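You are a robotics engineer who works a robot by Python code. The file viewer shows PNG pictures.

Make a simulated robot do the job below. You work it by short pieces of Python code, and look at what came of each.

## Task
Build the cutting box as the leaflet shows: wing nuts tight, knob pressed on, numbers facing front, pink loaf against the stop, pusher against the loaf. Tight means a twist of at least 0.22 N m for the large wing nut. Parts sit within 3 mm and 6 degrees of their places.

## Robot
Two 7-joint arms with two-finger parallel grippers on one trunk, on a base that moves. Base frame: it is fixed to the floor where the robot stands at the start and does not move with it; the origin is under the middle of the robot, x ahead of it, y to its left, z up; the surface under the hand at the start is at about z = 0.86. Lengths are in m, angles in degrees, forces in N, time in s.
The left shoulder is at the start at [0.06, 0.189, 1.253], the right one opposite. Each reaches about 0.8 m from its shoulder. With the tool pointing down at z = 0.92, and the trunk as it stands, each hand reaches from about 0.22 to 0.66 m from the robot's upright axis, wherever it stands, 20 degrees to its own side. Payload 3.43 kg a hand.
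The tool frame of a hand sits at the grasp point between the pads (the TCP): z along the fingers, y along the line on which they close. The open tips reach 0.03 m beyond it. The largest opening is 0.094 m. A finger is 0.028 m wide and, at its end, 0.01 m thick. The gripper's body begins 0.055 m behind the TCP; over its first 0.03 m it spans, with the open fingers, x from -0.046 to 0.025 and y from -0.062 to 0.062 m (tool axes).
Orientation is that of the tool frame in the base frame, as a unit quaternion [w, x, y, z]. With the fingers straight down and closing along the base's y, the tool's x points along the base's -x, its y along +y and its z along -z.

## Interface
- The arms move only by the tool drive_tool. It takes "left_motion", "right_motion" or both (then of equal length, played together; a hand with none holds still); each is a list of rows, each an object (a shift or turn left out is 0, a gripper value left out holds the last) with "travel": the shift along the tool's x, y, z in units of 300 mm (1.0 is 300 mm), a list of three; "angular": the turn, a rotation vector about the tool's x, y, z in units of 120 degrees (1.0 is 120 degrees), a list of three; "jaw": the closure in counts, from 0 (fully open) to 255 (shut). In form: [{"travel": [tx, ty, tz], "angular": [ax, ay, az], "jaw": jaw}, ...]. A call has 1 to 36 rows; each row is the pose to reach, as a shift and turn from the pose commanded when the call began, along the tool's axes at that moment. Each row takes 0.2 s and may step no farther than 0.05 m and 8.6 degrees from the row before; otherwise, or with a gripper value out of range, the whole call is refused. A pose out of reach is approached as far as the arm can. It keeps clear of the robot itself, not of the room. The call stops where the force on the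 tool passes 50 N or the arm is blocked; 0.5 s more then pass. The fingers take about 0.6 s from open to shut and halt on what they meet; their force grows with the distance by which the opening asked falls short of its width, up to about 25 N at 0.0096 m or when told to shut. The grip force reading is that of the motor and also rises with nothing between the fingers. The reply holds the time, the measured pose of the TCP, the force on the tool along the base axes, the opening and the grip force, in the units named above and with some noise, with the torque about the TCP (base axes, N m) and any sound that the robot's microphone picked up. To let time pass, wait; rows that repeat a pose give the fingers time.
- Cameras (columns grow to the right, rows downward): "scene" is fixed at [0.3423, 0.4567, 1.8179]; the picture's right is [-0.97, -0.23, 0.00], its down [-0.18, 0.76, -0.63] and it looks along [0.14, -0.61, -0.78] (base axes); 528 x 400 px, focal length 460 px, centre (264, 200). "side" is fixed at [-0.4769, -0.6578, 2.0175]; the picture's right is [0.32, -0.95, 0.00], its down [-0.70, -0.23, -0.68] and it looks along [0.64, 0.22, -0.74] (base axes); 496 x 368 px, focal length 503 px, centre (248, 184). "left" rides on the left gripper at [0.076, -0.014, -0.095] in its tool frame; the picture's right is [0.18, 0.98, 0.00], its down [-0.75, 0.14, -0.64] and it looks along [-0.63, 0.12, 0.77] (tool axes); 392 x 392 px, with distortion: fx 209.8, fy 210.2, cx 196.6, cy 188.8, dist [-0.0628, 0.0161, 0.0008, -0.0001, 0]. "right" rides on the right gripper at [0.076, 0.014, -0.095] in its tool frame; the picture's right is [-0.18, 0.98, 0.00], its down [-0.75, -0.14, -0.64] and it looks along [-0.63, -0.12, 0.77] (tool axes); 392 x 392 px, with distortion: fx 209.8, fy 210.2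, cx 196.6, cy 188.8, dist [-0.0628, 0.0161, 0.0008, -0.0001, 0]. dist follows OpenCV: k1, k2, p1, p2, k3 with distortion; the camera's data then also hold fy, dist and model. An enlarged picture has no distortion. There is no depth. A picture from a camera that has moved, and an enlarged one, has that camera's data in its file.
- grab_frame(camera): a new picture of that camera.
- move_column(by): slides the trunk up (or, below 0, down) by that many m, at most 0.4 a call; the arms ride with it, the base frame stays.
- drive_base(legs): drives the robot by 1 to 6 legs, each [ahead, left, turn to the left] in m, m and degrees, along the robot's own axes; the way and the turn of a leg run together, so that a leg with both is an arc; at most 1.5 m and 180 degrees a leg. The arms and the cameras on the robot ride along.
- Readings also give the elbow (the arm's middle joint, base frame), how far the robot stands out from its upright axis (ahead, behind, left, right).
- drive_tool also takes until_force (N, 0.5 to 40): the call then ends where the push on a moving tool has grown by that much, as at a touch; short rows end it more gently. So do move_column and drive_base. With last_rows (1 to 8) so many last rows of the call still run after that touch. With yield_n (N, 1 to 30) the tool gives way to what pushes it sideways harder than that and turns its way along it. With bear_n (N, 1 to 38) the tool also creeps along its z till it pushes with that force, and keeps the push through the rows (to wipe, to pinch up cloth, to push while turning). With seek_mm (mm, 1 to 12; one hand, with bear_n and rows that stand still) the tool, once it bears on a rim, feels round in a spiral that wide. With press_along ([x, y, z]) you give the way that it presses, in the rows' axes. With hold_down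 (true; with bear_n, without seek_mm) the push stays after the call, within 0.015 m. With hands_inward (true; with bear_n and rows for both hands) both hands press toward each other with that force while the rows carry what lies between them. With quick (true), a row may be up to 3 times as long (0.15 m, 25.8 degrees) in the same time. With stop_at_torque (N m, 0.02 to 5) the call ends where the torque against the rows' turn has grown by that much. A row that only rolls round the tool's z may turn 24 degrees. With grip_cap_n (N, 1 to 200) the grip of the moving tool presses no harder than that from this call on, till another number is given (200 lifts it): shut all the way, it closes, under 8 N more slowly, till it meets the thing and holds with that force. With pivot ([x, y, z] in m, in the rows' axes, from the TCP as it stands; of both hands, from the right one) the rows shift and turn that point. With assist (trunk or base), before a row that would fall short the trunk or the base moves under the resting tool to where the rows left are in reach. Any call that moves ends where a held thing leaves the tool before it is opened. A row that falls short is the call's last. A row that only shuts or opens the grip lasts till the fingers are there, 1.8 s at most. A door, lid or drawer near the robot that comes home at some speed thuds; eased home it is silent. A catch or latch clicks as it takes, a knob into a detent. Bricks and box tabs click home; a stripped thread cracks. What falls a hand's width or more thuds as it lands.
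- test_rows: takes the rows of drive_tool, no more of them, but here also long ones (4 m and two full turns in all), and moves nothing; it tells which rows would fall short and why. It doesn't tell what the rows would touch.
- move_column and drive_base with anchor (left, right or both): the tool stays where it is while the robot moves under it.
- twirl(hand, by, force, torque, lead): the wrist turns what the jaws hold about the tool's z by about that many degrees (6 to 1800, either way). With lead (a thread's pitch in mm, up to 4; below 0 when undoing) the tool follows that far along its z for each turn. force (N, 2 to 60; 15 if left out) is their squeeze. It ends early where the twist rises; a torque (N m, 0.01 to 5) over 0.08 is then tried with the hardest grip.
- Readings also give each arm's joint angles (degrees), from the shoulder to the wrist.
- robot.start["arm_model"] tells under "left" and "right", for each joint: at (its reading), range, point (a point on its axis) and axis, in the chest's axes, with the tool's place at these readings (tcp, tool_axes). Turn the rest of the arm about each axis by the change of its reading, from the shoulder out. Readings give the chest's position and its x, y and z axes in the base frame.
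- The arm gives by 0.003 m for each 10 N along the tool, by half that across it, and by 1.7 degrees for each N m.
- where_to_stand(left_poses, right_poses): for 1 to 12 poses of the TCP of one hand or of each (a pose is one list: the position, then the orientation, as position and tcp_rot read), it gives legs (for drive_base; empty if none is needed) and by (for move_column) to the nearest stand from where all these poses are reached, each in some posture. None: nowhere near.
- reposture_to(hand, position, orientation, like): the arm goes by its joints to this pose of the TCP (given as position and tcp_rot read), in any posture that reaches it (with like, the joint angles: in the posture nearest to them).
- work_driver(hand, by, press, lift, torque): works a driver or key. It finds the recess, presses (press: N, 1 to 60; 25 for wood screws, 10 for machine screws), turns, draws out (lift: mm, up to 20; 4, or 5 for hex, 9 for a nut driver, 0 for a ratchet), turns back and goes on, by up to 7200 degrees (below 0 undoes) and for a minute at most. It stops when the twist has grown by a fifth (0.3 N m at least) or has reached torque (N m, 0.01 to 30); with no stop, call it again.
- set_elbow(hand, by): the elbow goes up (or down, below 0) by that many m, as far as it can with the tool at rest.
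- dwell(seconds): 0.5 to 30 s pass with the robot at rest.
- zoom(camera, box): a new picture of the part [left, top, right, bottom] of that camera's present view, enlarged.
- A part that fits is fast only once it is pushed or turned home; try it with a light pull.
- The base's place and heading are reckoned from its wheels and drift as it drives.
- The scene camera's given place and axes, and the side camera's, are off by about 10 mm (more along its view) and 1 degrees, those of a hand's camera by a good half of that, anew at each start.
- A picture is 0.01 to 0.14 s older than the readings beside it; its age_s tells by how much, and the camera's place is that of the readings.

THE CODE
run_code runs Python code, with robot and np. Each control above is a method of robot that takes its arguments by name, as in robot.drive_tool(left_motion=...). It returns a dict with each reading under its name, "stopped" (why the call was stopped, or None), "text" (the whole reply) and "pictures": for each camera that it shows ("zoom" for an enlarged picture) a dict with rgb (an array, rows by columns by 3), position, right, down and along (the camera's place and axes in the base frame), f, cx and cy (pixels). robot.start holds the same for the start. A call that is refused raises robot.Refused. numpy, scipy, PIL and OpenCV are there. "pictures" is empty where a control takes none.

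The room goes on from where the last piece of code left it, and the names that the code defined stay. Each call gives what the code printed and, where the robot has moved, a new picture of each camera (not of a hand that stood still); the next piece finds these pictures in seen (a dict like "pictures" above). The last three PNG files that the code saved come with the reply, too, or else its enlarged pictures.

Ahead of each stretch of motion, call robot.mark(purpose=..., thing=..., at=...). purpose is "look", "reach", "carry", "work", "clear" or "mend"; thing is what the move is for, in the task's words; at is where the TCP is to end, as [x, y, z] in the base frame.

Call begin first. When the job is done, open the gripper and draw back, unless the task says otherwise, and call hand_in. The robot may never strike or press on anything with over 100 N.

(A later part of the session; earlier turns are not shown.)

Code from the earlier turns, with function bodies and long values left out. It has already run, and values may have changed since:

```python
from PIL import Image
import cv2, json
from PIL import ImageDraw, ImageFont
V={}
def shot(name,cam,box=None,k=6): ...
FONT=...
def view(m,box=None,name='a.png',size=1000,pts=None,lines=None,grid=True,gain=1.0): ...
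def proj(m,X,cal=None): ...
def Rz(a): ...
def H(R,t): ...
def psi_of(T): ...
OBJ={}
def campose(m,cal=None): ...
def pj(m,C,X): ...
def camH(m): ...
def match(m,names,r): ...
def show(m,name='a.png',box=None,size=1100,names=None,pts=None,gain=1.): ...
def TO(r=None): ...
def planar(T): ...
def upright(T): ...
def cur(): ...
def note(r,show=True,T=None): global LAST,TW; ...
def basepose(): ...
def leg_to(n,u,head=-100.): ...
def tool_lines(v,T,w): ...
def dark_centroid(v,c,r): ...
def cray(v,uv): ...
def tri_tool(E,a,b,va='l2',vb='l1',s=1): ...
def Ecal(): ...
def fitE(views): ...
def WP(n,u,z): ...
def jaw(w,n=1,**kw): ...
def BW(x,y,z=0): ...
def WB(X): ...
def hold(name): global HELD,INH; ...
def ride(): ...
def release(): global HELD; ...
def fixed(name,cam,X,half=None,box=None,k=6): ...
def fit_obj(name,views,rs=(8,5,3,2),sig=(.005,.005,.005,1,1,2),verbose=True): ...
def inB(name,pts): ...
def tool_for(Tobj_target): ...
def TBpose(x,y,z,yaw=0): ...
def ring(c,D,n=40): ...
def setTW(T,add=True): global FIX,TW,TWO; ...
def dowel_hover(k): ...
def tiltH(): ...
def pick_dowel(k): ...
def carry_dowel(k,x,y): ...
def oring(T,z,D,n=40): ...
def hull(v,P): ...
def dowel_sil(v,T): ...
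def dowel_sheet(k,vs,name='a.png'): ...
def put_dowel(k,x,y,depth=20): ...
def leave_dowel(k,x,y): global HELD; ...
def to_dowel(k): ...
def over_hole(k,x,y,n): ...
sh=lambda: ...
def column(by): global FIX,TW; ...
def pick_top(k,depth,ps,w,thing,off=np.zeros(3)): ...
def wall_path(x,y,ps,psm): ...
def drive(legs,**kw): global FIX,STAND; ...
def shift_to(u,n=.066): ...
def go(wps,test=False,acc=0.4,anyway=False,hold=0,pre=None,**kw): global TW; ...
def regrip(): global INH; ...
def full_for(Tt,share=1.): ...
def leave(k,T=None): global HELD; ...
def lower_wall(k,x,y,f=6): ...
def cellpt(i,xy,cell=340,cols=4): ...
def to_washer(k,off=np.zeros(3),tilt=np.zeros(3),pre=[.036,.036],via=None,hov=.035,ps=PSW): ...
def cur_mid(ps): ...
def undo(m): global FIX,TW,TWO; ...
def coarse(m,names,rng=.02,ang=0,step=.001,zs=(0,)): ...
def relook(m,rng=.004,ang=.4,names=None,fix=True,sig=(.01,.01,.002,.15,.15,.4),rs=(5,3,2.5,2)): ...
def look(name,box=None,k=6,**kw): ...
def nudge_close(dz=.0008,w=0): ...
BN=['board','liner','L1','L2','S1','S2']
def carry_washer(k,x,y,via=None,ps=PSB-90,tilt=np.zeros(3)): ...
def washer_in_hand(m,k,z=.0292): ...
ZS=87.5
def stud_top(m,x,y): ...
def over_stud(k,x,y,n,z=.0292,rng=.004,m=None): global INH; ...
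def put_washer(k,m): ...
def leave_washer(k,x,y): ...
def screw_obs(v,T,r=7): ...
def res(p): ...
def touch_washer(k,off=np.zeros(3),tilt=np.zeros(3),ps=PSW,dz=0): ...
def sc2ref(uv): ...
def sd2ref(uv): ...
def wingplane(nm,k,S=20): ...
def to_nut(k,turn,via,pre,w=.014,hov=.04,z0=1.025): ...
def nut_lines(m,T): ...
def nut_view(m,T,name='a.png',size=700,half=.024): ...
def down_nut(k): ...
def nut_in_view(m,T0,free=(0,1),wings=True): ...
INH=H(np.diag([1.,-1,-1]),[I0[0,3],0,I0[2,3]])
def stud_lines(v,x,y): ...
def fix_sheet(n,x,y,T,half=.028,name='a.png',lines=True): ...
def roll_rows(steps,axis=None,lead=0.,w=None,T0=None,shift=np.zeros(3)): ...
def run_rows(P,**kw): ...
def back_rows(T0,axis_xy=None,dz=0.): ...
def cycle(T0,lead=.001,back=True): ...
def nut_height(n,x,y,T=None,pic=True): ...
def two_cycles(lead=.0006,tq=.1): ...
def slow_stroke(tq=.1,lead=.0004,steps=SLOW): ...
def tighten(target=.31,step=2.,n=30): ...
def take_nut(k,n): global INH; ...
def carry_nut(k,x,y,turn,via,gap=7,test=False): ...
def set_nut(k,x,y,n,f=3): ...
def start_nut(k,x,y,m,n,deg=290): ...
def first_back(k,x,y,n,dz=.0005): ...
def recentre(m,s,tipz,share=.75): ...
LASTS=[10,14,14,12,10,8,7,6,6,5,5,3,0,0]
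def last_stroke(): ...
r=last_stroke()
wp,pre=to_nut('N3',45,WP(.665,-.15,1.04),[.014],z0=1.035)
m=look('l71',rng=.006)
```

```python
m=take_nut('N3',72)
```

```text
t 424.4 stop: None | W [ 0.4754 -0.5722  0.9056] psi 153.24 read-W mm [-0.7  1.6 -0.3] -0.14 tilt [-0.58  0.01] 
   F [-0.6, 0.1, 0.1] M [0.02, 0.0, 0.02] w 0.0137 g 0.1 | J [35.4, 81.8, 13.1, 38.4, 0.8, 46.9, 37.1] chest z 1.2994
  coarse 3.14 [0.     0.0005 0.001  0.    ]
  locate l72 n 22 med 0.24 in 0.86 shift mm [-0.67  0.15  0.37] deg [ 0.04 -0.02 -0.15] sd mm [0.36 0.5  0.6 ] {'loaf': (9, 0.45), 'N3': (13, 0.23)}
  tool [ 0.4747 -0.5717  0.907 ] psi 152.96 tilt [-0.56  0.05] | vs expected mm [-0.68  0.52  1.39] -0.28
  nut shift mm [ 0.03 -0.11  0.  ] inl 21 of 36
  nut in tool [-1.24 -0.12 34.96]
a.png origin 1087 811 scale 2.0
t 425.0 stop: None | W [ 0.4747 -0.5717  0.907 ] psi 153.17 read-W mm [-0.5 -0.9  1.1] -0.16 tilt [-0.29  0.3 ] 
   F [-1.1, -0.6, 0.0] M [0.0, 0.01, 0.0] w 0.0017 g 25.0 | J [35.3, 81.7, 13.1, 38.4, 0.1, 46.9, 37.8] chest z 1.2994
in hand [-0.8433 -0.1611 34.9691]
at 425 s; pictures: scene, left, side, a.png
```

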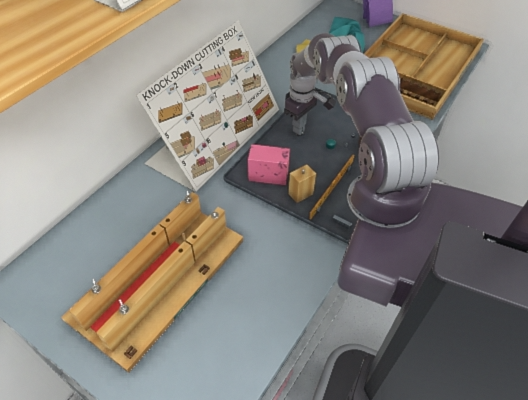

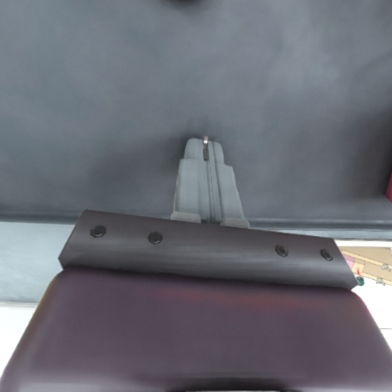

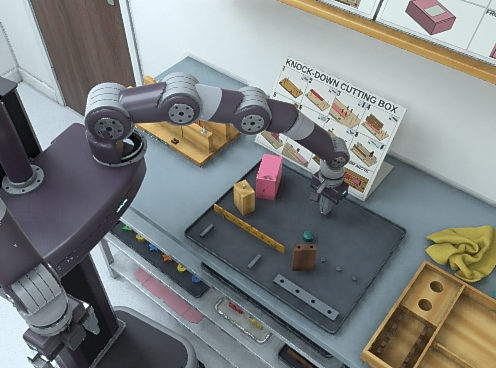

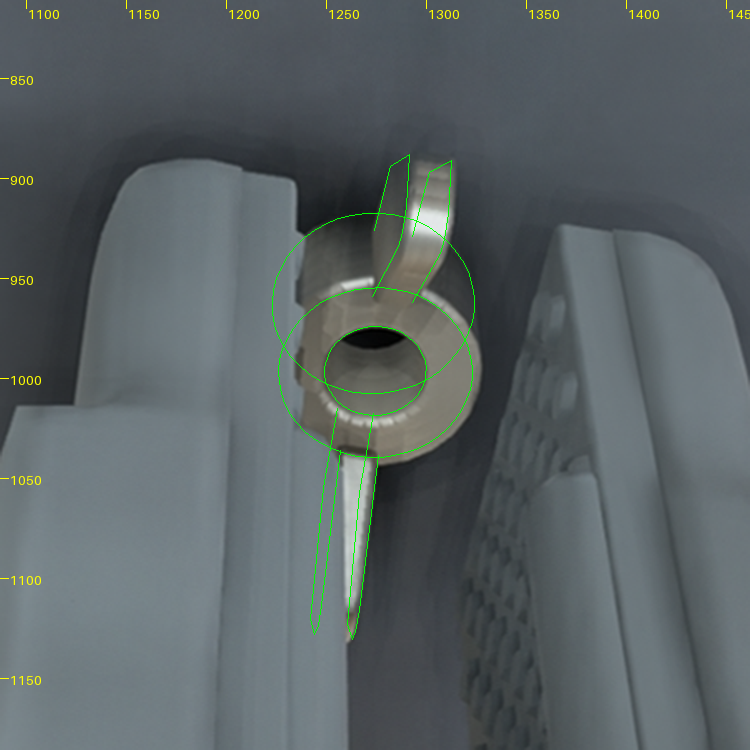

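```python
carry_nut('N3',170,-40.5,167,WP(.62,-.15,1.055),gap=8)
m=look('l73',names=BN,rng=.006); print('nut hub top over board',WB(OBJ['N3']['T'][:3,3]).round(2)); show(m,'b.png',size=1000); fix_sheet(73,170,-40.5,OBJ['N3']['T'])
```

```text
t 431.0 stop: None | W [ 0.6025 -0.1483  1.0211] psi -39.83 read-W mm [ 2.1 -0.1 -2.1] -0.00 tilt [-0.55 -0.18] 
   F [0.4, -0.8, -0.9] M [0.0, -0.03, -0.01] w 0.0017 g 24.4 | J [90.8, 28.4, 39.2, 92.1, 0.8, 20.8, 148.7] chest z 1.2989
  coarse 3.27 [ 0.002   0.0005 -0.002   0.4   ]
  locate l73 n 412 med 0.51 in 0.77 shift mm [0.41 0.11 0.15] deg [-0.06  0.16 -0.  ] sd mm [0.12 0.12 0.09] {'board': (67, 0.74), 'liner': (37, 0.72), 'L1': (35, 0.76), 'L2': (85, 0.56), 'S1': (70, 0.27), 'S2': (118, 0.27)}
  tool [ 0.6052 -0.1482  1.0194] psi -39.44 tilt [-0.71 -0.24] | vs expected mm [ 2.63  0.14 -1.67] 0.40
nut hub top over board [169.22 -38.45 102.84]
b.png origin 0 0 scale 0.4008
at 431 s; pictures: scene, left, side, b.png, a.png
```

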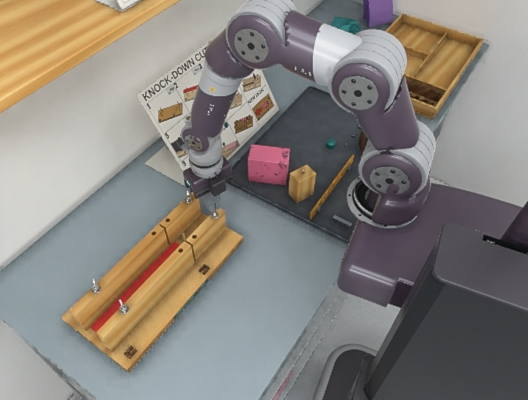

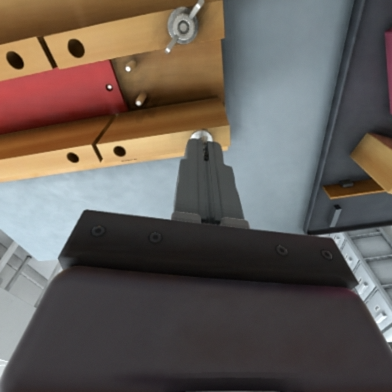

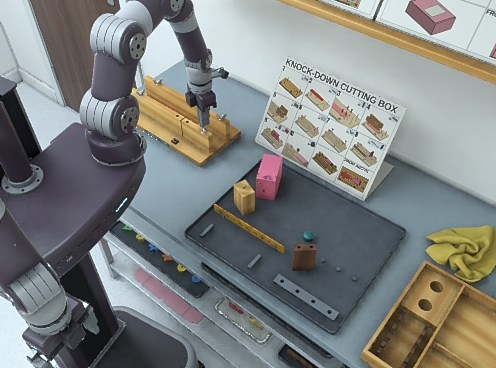

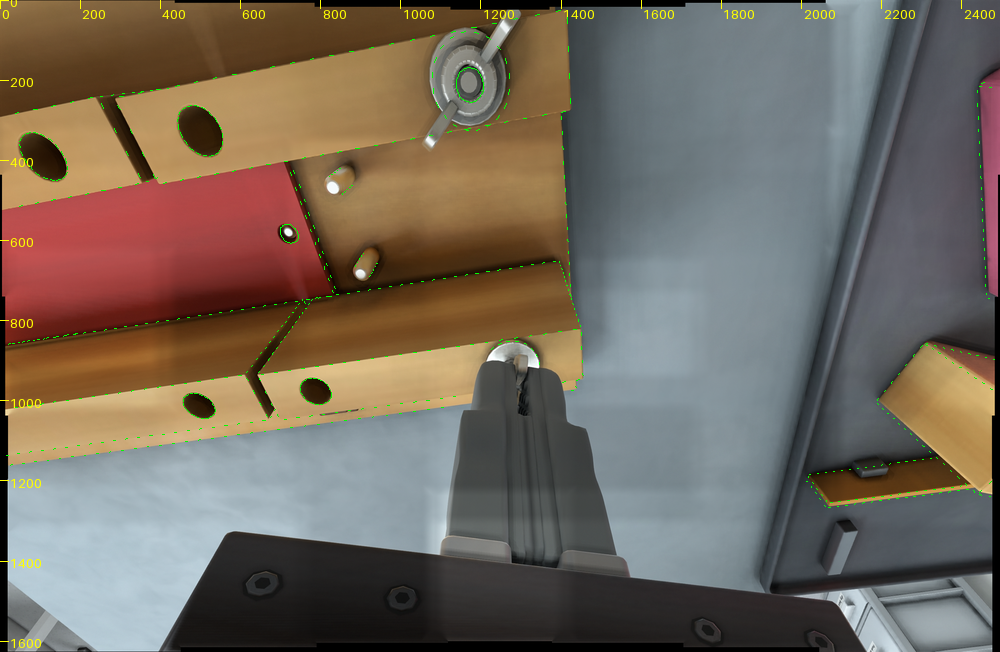

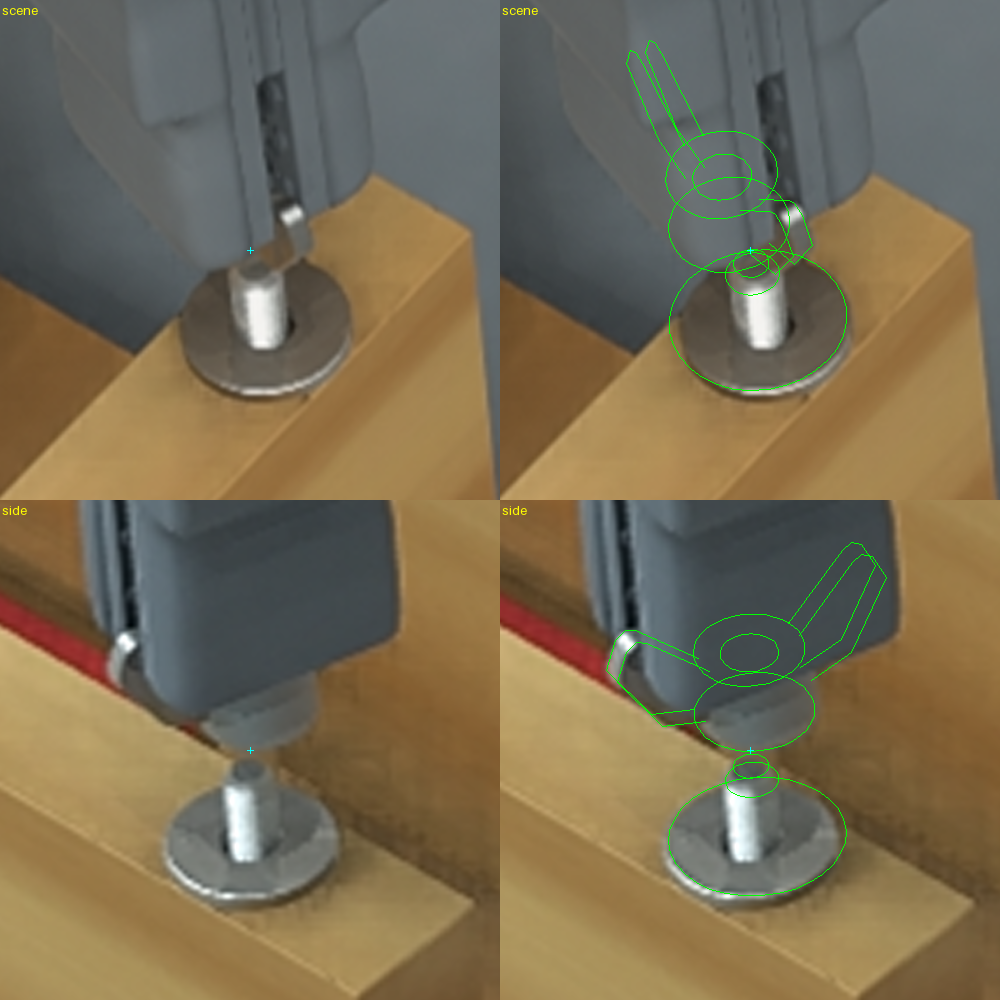

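```python
INH[:3,3]=[-.00085,0,.0344]; ride(); print(WB(OBJ['N3']['T'][:3,3])); m=set_nut('N3',170.1,-40.6,74)
```

```text
[169.0511 -37.7254 103.3858]
t 432.7 stop: None | W [ 0.6021 -0.1481  1.0137] psi -39.84 read-W mm [-1.1  0.4  0. ] -0.00 tilt [-0.55 -0.18] 
   F [1.2, 0.3, 0.4] M [0.01, -0.04, -0.03] w 0.0017 g 24.8 | J [90.7, 29.0, 39.8, 92.1, 0.8, 19.5, 148.9] chest z 1.2989
    ["stopped in row 6 (left hand): the force on the tool changed by as much as was asked; the commanded pose now lies on the row's line, as far along as the tool got"]
  coarse 3.22 [-0.001  0.    -0.002  0.4  ]
  locate l74 n 383 med 0.52 in 0.75 shift mm [0.33 0.03 0.13] deg [ 0.01  0.14 -0.02] sd mm [0.12 0.13 0.09] {'board': (64, 0.66), 'liner': (37, 0.79), 'L1': (21, 0.75), 'L2': (80, 0.62), 'S1': (63, 0.29), 'S2': (118, 0.31)}
  tool [ 0.6017 -0.1484  1.0121] psi -39.47 tilt [-0.68 -0.17] | vs expected mm [-0.4  -0.28 -1.67] 0.38
  nut hub top over board [170.74 -41.18  96.  ]
at 433 s; pictures: scene, left, side, a.png
```

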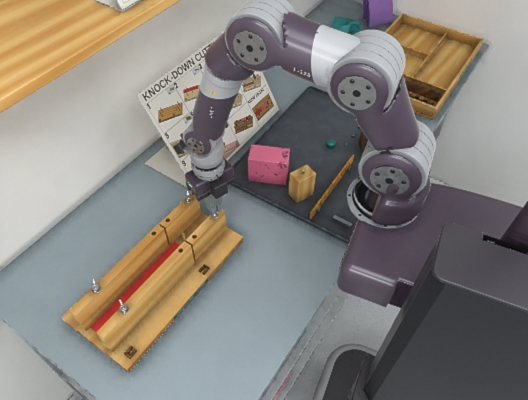

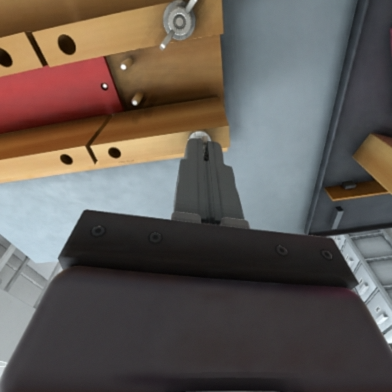

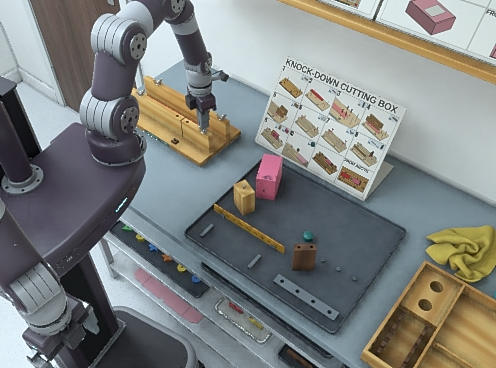

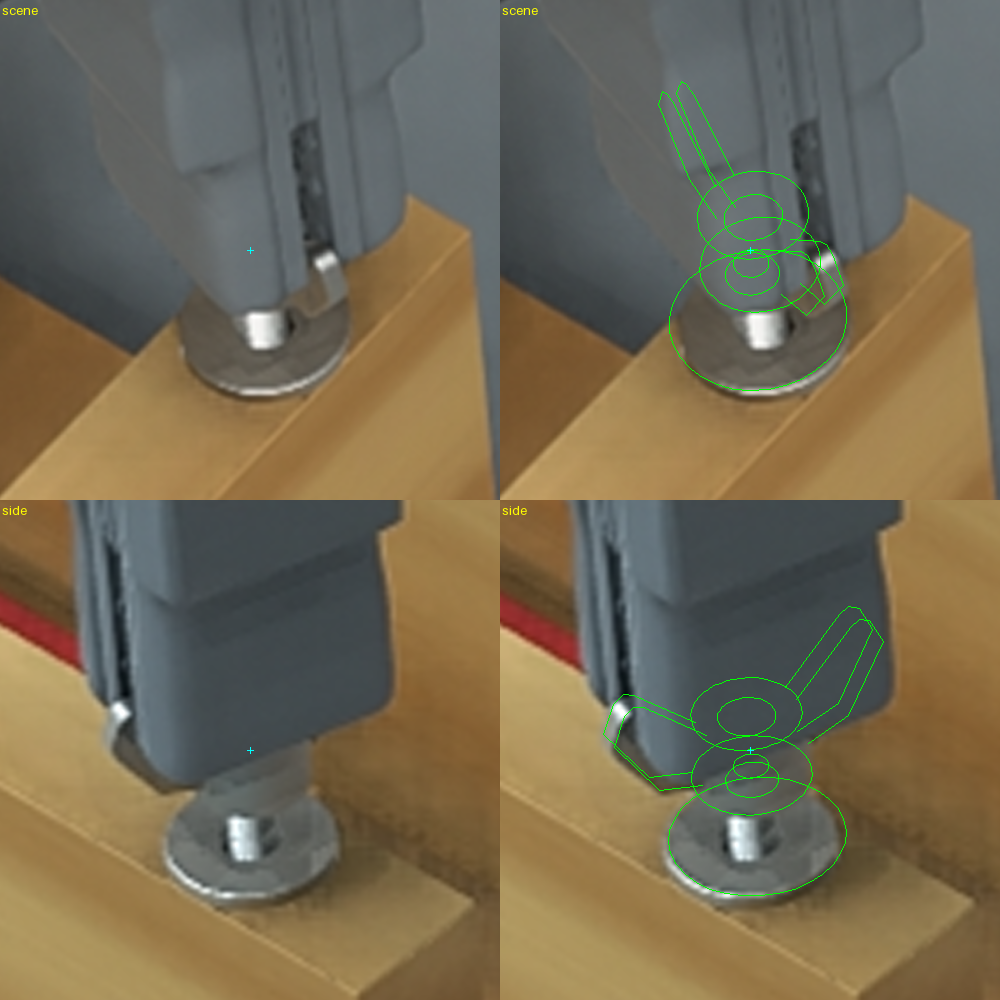

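```python
setTW(m['T']); ride()
d=BW(170.2,-40.65,0)-OBJ['N3']['T'][:3,3]; d[2]=0; p=cur()[:3,3]+d; print(d*1000)
go([dict(p=p+[0,0,.0002],b=.0002,v=.03),dict(p=p+[0,0,-.0075],v=.03)],until_force=3.5)
m=look('l75',names=BN,rng=.002,fix=False); print('nut hub top over board',WB(OBJ['N3']['T'][:3,3]).round(2)); fix_sheet(75,170,-40.5,OBJ['N3']['T'])
```

```text
[0.2684 0.2089 0.    ]
t 433.8 stop: None | W [ 0.6018 -0.1484  1.0119] psi -39.84 read-W mm [ 0.1 -0.1  0. ] -0.00 tilt [-0.55 -0.18] 
   F [0.3, 1.1, -0.3] M [0.04, -0.02, 0.02] w 0.0017 g 24.6 | J [90.6, 29.0, 39.8, 92.1, 0.7, 19.5, 149.0] chest z 1.2989
    ["stopped in row 3 (left hand): the force on the tool changed by as much as was asked; the commanded pose now lies on the row's line, as far along as the tool got"]
  coarse 3.22 [-0.0005  0.      0.      0.4   ]
  locate l75 n 384 med 0.55 in 0.76 shift mm [ 0.35  0.2  -0.13] deg [ 0.01  0.16 -0.02] sd mm [0.12 0.12 0.09] {'board': (65, 0.66), 'liner': (37, 0.79), 'L1': (21, 0.77), 'L2': (79, 0.62), 'S1': (64, 0.22), 'S2': (118, 0.38)}
  tool [ 0.6019 -0.1485  1.012 ] psi -39.46 tilt [-0.7  -0.17] | vs expected mm [ 0.08 -0.11  0.08] 0.38
nut hub top over board [170.78 -41.04  95.97]
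at 434 s; pictures: scene, side, a.png
```

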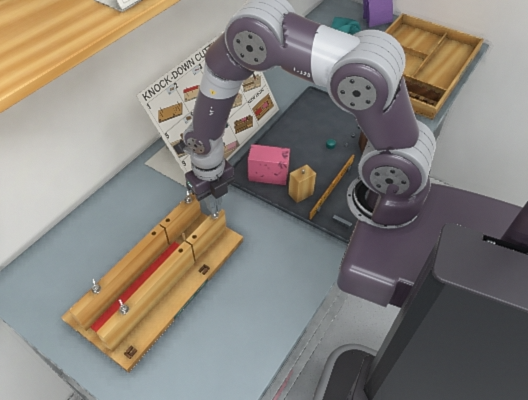

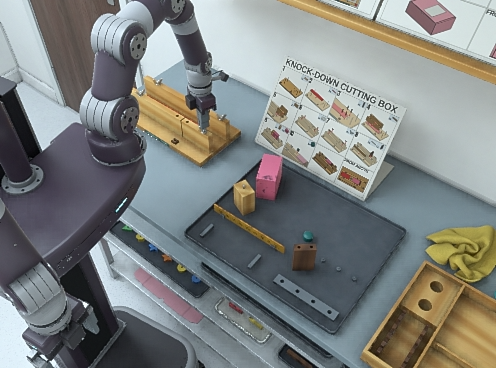

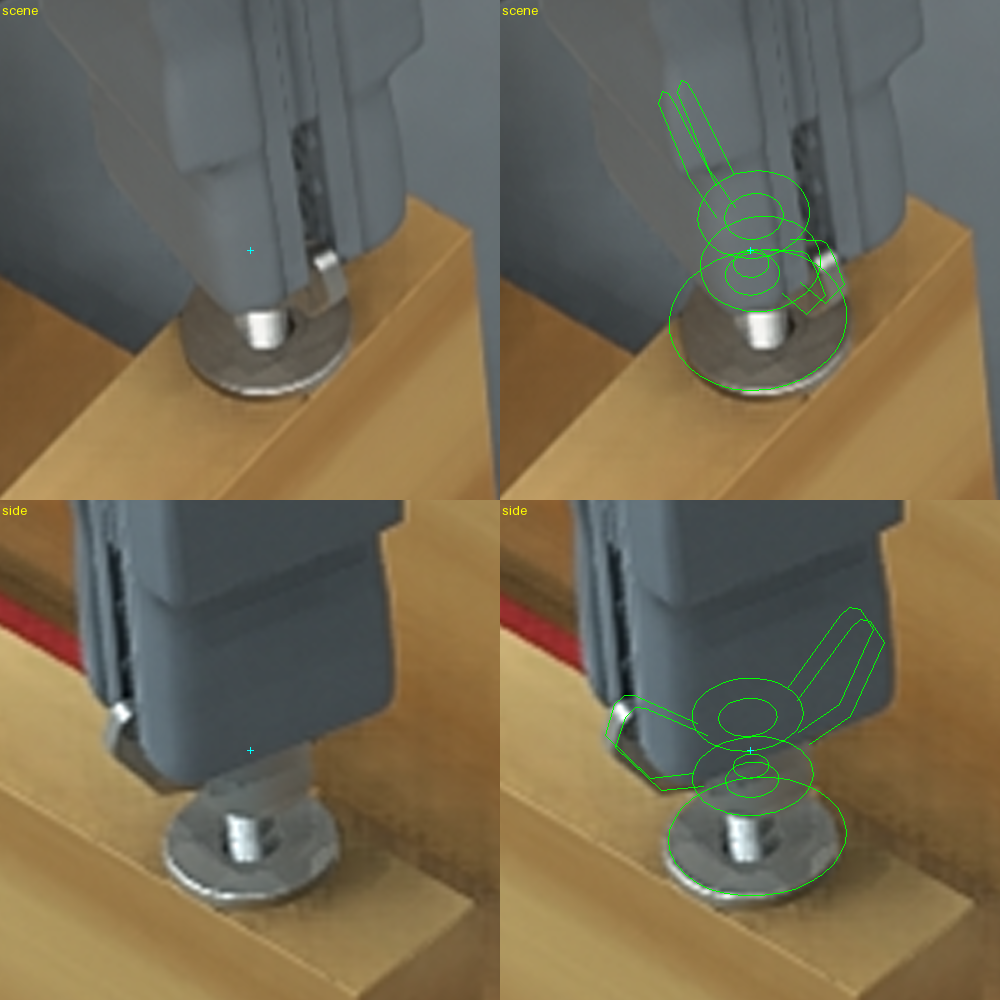

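```python
print([(k,WB(V[k]['stud']).round(2)) for k in V if 'stud' in V[k]])
d=BW(-.85,.35,0)-BW(0,0,0); p=cur()[:3,3]+d
go([dict(p=p+[0,0,.0004],b=.0002,v=.02),dict(p=p+[0,0,-.0075],v=.03)],until_force=4)
m=look('l76',names=BN,rng=.002,fix=False); print('nut hub top over board',WB(OBJ['N3']['T'][:3,3]).round(2)); fix_sheet(76,170,-40.5,OBJ['N3']['T'])
```

```text
[('l34', array([170.  , -40.33,  87.5 ])), ('l36', array([170. ,  40.5,  87.5])), ('l38', array([-125.07,  -40.65,   87.5 ])), ('l40', array([-125.01,   40.46,   87.5 ]))]
t 435.6 stop: None | W [ 0.6024 -0.1477  1.0056] psi -39.84 read-W mm [-0.2 -1.4  0. ] -0.00 tilt [-0.55 -0.18] 
   F [-0.3, -0.2, 0.5] M [0.09, 0.04, -0.01] w 0.0017 g 24.4 | J [90.8, 30.0, 40.0, 91.4, 0.7, 19.1, 148.8] chest z 1.2989
    ["stopped in row 7 (left hand): the force on the tool changed by as much as was asked; the commanded pose now lies on the row's line, as far along as the tool got"]
  coarse 3.3 [-0.0005  0.      0.001   0.4   ]
  locate l76 n 379 med 0.48 in 0.76 shift mm [ 0.69  0.13 -0.45] deg [0.03 0.2  0.01] sd mm [0.11 0.12 0.09] {'board': (66, 0.72), 'liner': (38, 0.75), 'L1': (19, 0.5), 'L2': (77, 0.58), 'S1': (63, 0.23), 'S2': (116, 0.27)}
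  tool [ 0.6027 -0.1479  1.0065] psi -39.43 tilt [-0.75 -0.15] | vs expected mm [ 0.31 -0.16  0.83] 0.40
nut hub top over board [169.9  -40.5   90.42]
at 436 s; pictures: scene, left, side, a.png
```

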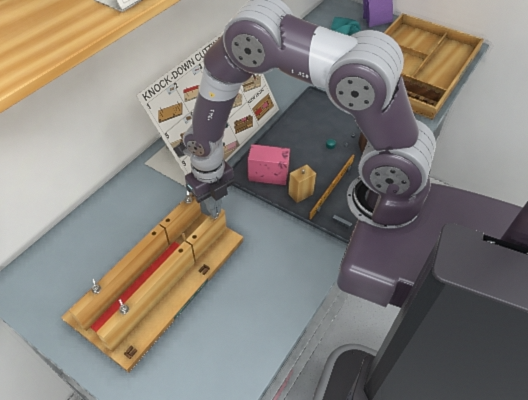

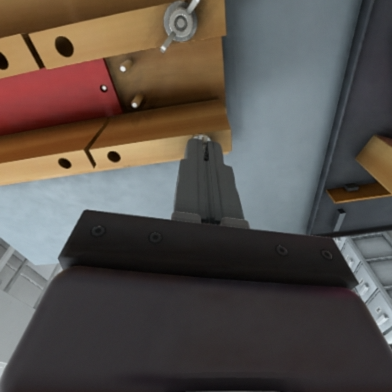

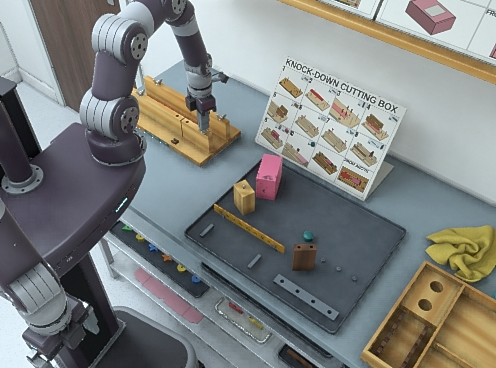

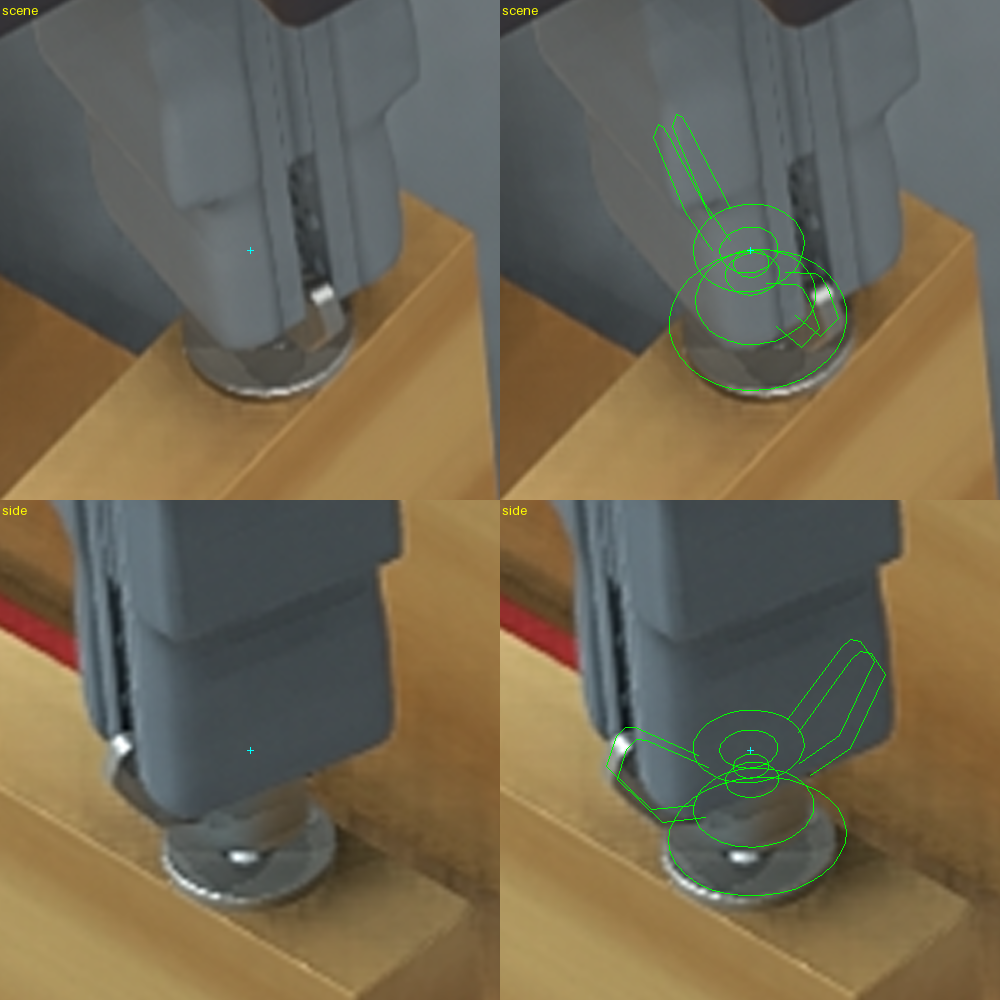

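```python
r,m=start_nut('N3',170,-40.5,m,77)
if not r['stopped']:
    tz=WB(m['T'][:3,3])[2]-31.1; m=first_back('N3',170,-40.5,78,dz=(92.6-tz)/1000)
```

```text
t 439.6 stop: None | W [ 0.6028 -0.1469  1.0069] psi 30.17 read-W mm [ 0.7 -0.1  0. ] -0.18 tilt [-0.19 -0.17] 
   F [0.6, -3.1, 2.7] M [-0.07, -0.02, 0.02] w 0.0017 g 24.6 | J [90.9, 29.3, 41.4, 90.9, 0.9, 18.6, -141.6] chest z 1.2992
  coarse 3.06 [-0.001  -0.0005 -0.001   0.4   ]
  locate l77 n 265 med 0.56 in 0.72 shift mm [0.18 0.36 0.06] deg [-0.01  0.04  0.14] sd mm [0.12 0.14 0.1 ] {'board': (61, 0.83), 'liner': (16, 0.78), 'L2': (21, 1.84), 'S1': (67, 0.5), 'S2': (100, 0.45)}
  tool [ 0.6023 -0.1475  1.006 ] psi 30.52 tilt [-0.22 -0.19] | vs expected mm [-0.54 -0.59 -0.89] 0.35
  hub top 90.40582713506717 -> [170.55 -40.49  89.92]
t 442.9 stop: None | W [ 0.6016 -0.1475  1.0054] psi -149.81 read-W mm [-0.4 -0.2 -1.5] 0.04 tilt [-0.55 -0.16] 
   F [0.3, -0.5, 0.5] M [0.02, 0.02, -0.02] w 0.0423 g 0.0 | J [90.9, 30.3, 40.0, 91.6, 0.7, 18.6, 38.9] chest z 1.299
  coarse 3.22 [-0.001  0.    -0.001 -0.4  ]
  locate l78 n 310 med 0.40 in 0.76 shift mm [ 0.46 -0.08  0.24] deg [0.11 0.07 0.  ] sd mm [0.21 0.2  0.18] {'board': (137, 0.24), 'liner': (23, 0.57), 'L1': (15, 0.66), 'S1': (65, 0.39), 'S2': (70, 0.99)}
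  tool [ 0.6008 -0.1471  1.0046] psi -150.17 tilt [-0.63 -0.05] | vs expected mm [-0.74  0.39 -0.73] -0.36
  stud top [170.3 -40.4  87.5] dia 4.10 q 0.22 used
  hub top about 89.9 tips [169.9  -41.33  91.87]
a.png origin 1080 812 scale 2.0
at 443 s; pictures: scene, left, side, a.png
```

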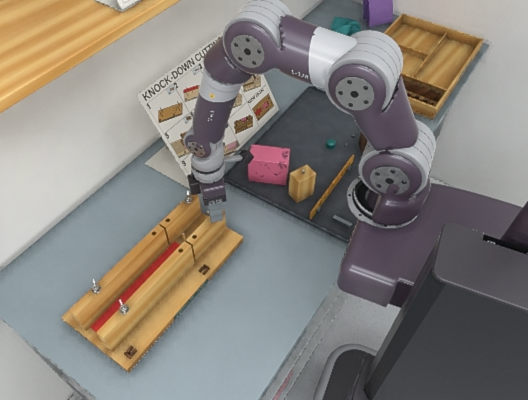

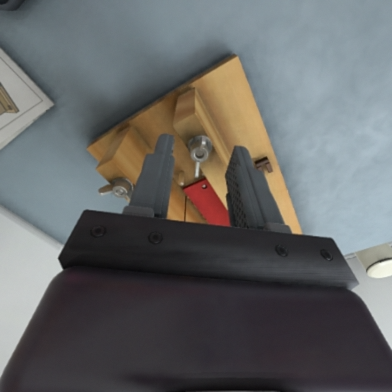

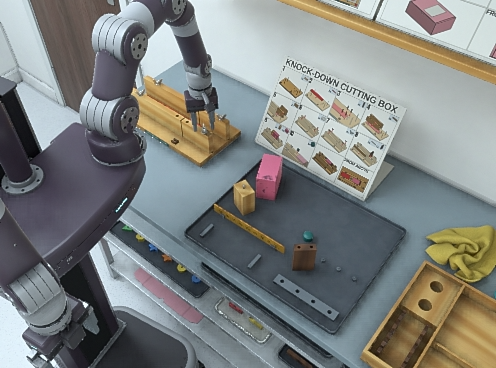

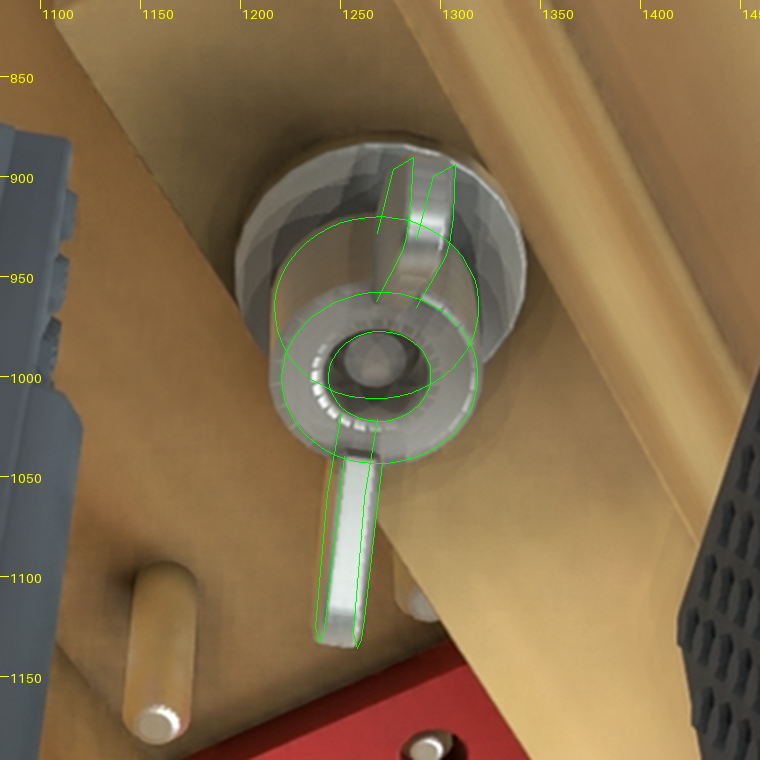

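```python
T1=recentre(m,BW(170.3,-40.4,ZS),91.6)
r=run_rows([(T1,.02)]+cycle(T1,.0008),stop_at_torque=.1)
if not r['stopped']: r=two_cycles(lead=.0008)
if not r['stopped']: m=nut_height(79,170,-40.5,pic=False); r=two_cycles(lead=.0008 if WB(m['T'][:3,3])[2]-31.1>90 else .0003)
if not r['stopped']: r=run_rows(cycle(cur(),.0003),stop_at_torque=.1)
if not r['stopped']: m=nut_height(80,170,-40.5)
```

```text
shift [ 0.78 -0.51 -0.27]
t 447.5 stop: None | W [ 0.6023 -0.148   1.0047] psi -149.81 read-W mm [-0.6  0.7 -2.4] 0.07 tilt [-0.41 -0.24] 
   F [-0.4, -0.4, -0.6] M [0.02, 0.02, 0.04] w 0.0423 g 0.2 | J [90.9, 30.7, 39.6, 91.8, 1.3, 18.2, 38.2] chest z 1.299
t 456.3 stop: None | W [ 0.6023 -0.148   1.0039] psi -149.81 read-W mm [-0.6  0.5 -1.7] 0.18 tilt [-0.38 -0.35] 
   F [0.0, 0.4, 0.4] M [0.01, -0.01, 0.01] w 0.0423 g 0.0 | J [90.8, 30.8, 39.5, 91.8, 1.0, 18.2, 38.6] chest z 1.299
  coarse 3.27 [-0.0005  0.     -0.002  -0.4   ]
  locate l79 n 314 med 0.46 in 0.71 shift mm [-0.1   0.01  1.13] deg [ 0.12  0.13 -0.22] sd mm [0.21 0.21 0.19] {'board': (138, 0.23), 'liner': (22, 0.53), 'L1': (15, 0.71), 'S1': (61, 0.49), 'S2': (78, 1.49)}
  tool [ 0.6017 -0.1477  1.003 ] psi -150.25 tilt [-0.51 -0.22] | vs expected mm [-0.68  0.27 -0.88] -0.44
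  stud top [170.2  -40.32  87.5 ] dia 3.98 q 0.06 used
  hub top about 88.6 tips [170.19 -40.33  90.25]
t 465.1 stop: None | W [ 0.6023 -0.148   1.0031] psi -149.81 read-W mm [-1.2 -0.1 -2. ] 0.18 tilt [-0.19 -0.17] 
   F [-0.1, -0.1, -0.2] M [0.0, -0.01, 0.0] w 0.0423 g 0.0 | J [90.8, 31.1, 39.1, 92.2, 0.8, 17.7, 38.7] chest z 1.299
t 470.0 stop: None | W [ 0.6023 -0.148   1.0029] psi -149.81 read-W mm [ 0.   0.5 -1.7] 0.18 tilt [-0.47 -0.02] 
   F [-0.2, -0.9, 0.2] M [0.01, 0.03, -0.04] w 0.0423 g 0.1 | J [90.8, 31.4, 38.9, 92.0, 0.5, 18.0, 39.2] chest z 1.299
  coarse 3.3 [-0.0005  0.0005 -0.001   0.4   ]
  locate l80 n 316 med 0.42 in 0.72 shift mm [0.19 0.12 0.17] deg [-0.    0.06 -0.06] sd mm [0.2  0.2  0.18] {'board': (139, 0.26), 'liner': (25, 0.74), 'L1': (15, 0.67), 'S1': (60, 0.37), 'S2': (77, 1.29)}
  tool [ 0.602  -0.1477  1.002 ] psi -149.29 tilt [-0.53 -0.02] | vs expected mm [-0.3  0.3 -0.9] 0.52
  stud top [170.24 -40.35  87.5 ] dia 3.99 q 0.08 used
  hub top about 86.9 tips [170.02 -39.98  89.28]
a.png origin 1090 806 scale 2.0
at 470 s; pictures: scene, side, a.png
```

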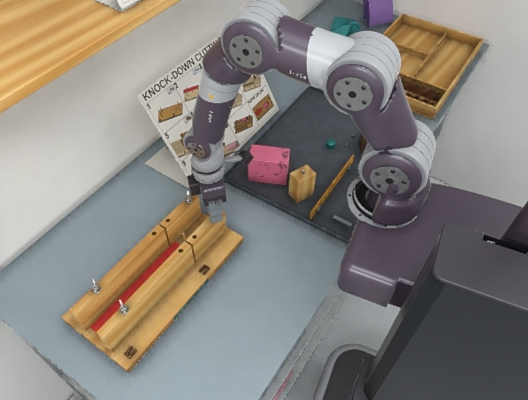

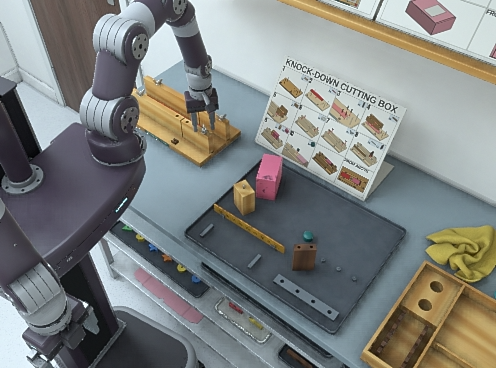

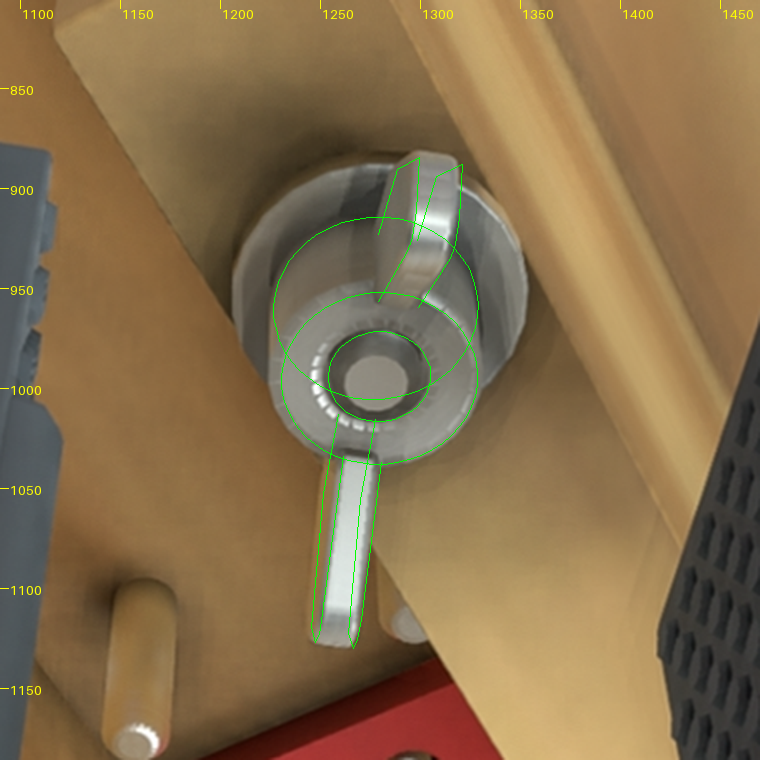

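```python
LASTS=[10,14,14,12,10,9,8,7,6,5,5,3,0,0]; r=last_stroke()
```

```text
t 474.5 stop: None | W [ 0.6023 -0.148   1.0029] psi 107.19 read-W mm [-0.2 -0.6 -3.1] 0.54 tilt [-0.32 -0.06] 
   F [-0.1, -1.7, 0.2] M [0.02, 0.01, 0.26] w 0.0022 g 24.7 | J [90.7, 31.1, 39.3, 91.9, 0.4, 18.0, -63.4] chest z 1.299
at 475 s; pictures: scene, left, side
```

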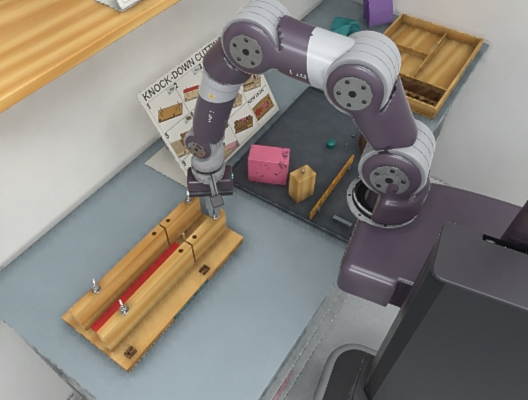

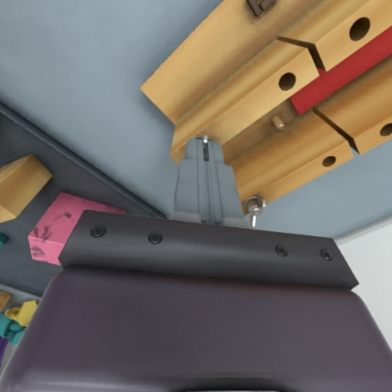

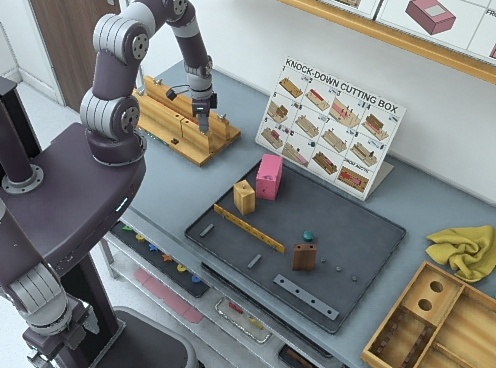

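```python
r=run_rows(roll_rows([3,4,4,3,0,0],w=0),stop_at_torque=.28)
```

```text
t 476.5 stop: None | W [ 0.6023 -0.148   1.0029] psi 96.17 read-W mm [-0.3 -0.6 -3.1] 0.00 tilt [-0.47 -0.2 ] 
   F [0.6, -0.7, -0.1] M [0.15, -0.02, 0.22] w 0.0022 g 25.0 | J [90.7, 31.2, 39.3, 91.9, 0.6, 18.0, -75.0] chest z 1.2991
    ['stopped in row 4 (left hand): the torque grew by the amount asked; the commanded pose is now the measured one']
at 476 s; pictures: scene, left, side
```

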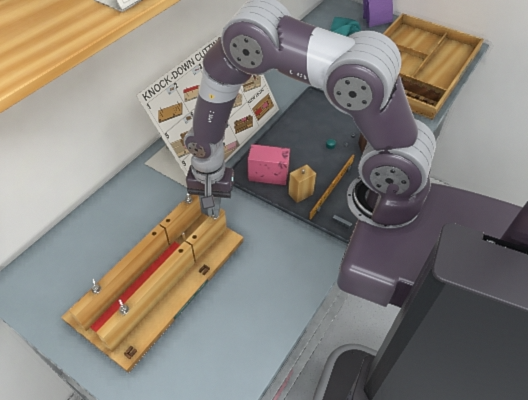

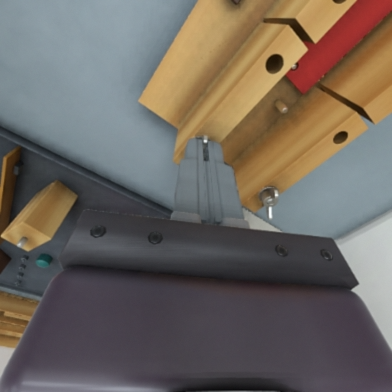

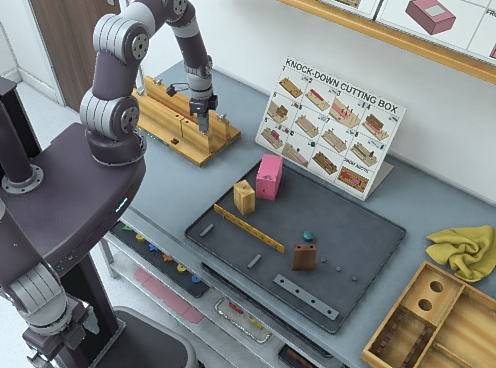

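```python
m=look('l81',names=BN,rng=.003)
OBJ['N3']['T']=H(Rz(np.radians(psi_of(cur()))),BW(170,-40.5,86.1)); OBJ['N3']['skip']=True
def rectB(nm,x,y,z,half=16,S=12):
    m_=V[nm]; a,b=np.meshgrid(np.arange(-half,half,1/S),np.arange(half,-half,-1/S))
    X=BW(x,y,z)+a[...,None]*(BW(1,0,0)-BW(0,0,0))+b[...,None]*(BW(0,1,0)-BW(0,0,0)); uv=proj(m_,X).astype(np.float32)
    im=Image.fromarray(np.clip(cv2.remap(m_['rgb'],uv[...,0]-.5,uv[...,1]-.5,cv2.INTER_CUBIC)*1.3,0,255).astype(np.uint8)); d=ImageDraw.Draw(im)
    for t in range(int(np.ceil((x-half)/5))*5,int(x+half),5): d.line([((t-x+half)*S,0),((t-x+half)*S,10)],fill=(0,255,255)); d.text(((t-x+half)*S+2,10),str(t),fill=(0,255,255),font=FONT)
    for t in range(int(np.ceil((y-half)/5))*5,int(y+half),5): d.line([(0,(y+half-t)*S),(10,(y+half-t)*S)],fill=(0,255,255)); d.text((12,(y+half-t)*S-6),str(t),fill=(0,255,255),font=FONT)
    P=WB(campose(m_)[0]); d.text((60,half*2*S-18),nm+' cam %d %d %d'%(P[0]-x,P[1]-y,P[2]),fill=(255,255,255),font=FONT); return np.array(im)
A=np.hstack([rectB(n,-168,-81,8) for n in['l38','l56','l61']]); B=np.hstack([rectB(n,70,-81,8) for n in['l61','l67','l34']]); Image.fromarray(np.vstack([A,B])).save('a.png')
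```

```text
coarse 3.3 [-0.001   0.0005 -0.001   0.4   ]
  locate l81 n 304 med 0.46 in 0.73 shift mm [ 0.03 -0.16 -0.08] deg [ 0.08 -0.01  0.07] sd mm [0.1  0.13 0.09] {'board': (33, 0.55), 'liner': (19, 1.34), 'L1': (20, 1.27), 'L2': (27, 0.5), 'S1': (102, 0.38), 'S2': (103, 0.52)}
  tool [ 0.6018 -0.1479  1.0018] psi 96.64 tilt [-0.46 -0.12] | vs expected mm [-0.52  0.14 -1.18] 0.47
at 476 s; pictures: a.png
```

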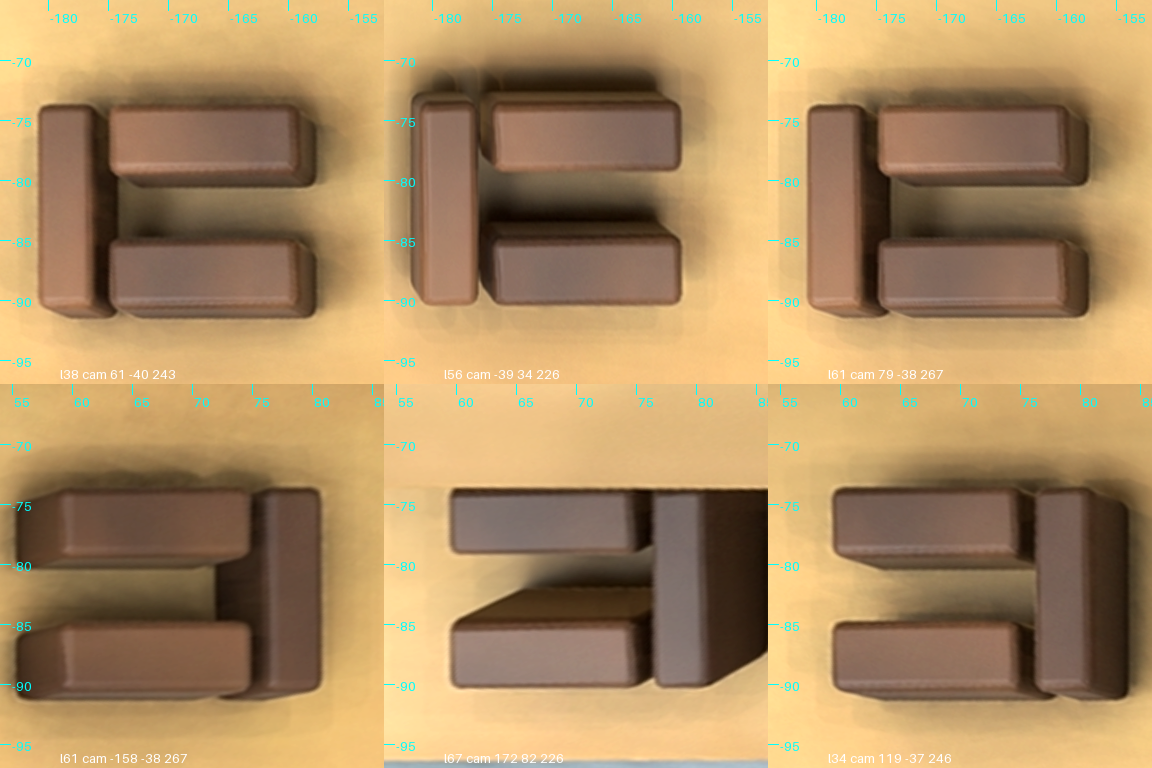

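```python
T=OBJ['ruler']['T']; E=np.array([T[:3,3]+s*.125*T[:3,0] for s in(-1,1)])
v=fixed('sd82','side',E,half=14); show(v,'a.png',size=1000,names=['ruler'])
v=shot('sd82l','side',[255,55,410,200]); view(v,None,'b.png',1300,grid=False)
print([k for k in V if 'leaf' in k or k.startswith('lf')], list(V)[:30])
```

```text
a.png origin 0 0 scale 1.692
b.png origin 0 0 scale 1.3948
[] ['sc0', 'sd0', 'r0', 'l0', 'sc0f', 'sd0f', 'scb', 'sdb', 'rb', 'sdl', 'sc1', 'l1', 'l2', 'sd2', 'l3', 'sc4', 'sd4', 'l4', 'sc5', 'sd5', 'l6', 'sc6', 'l7', 'sc7', 'sd7', 'sd8', 'l8', 'l9', 'l10', 'sc10']
at 476 s; pictures: a.png, b.png
```

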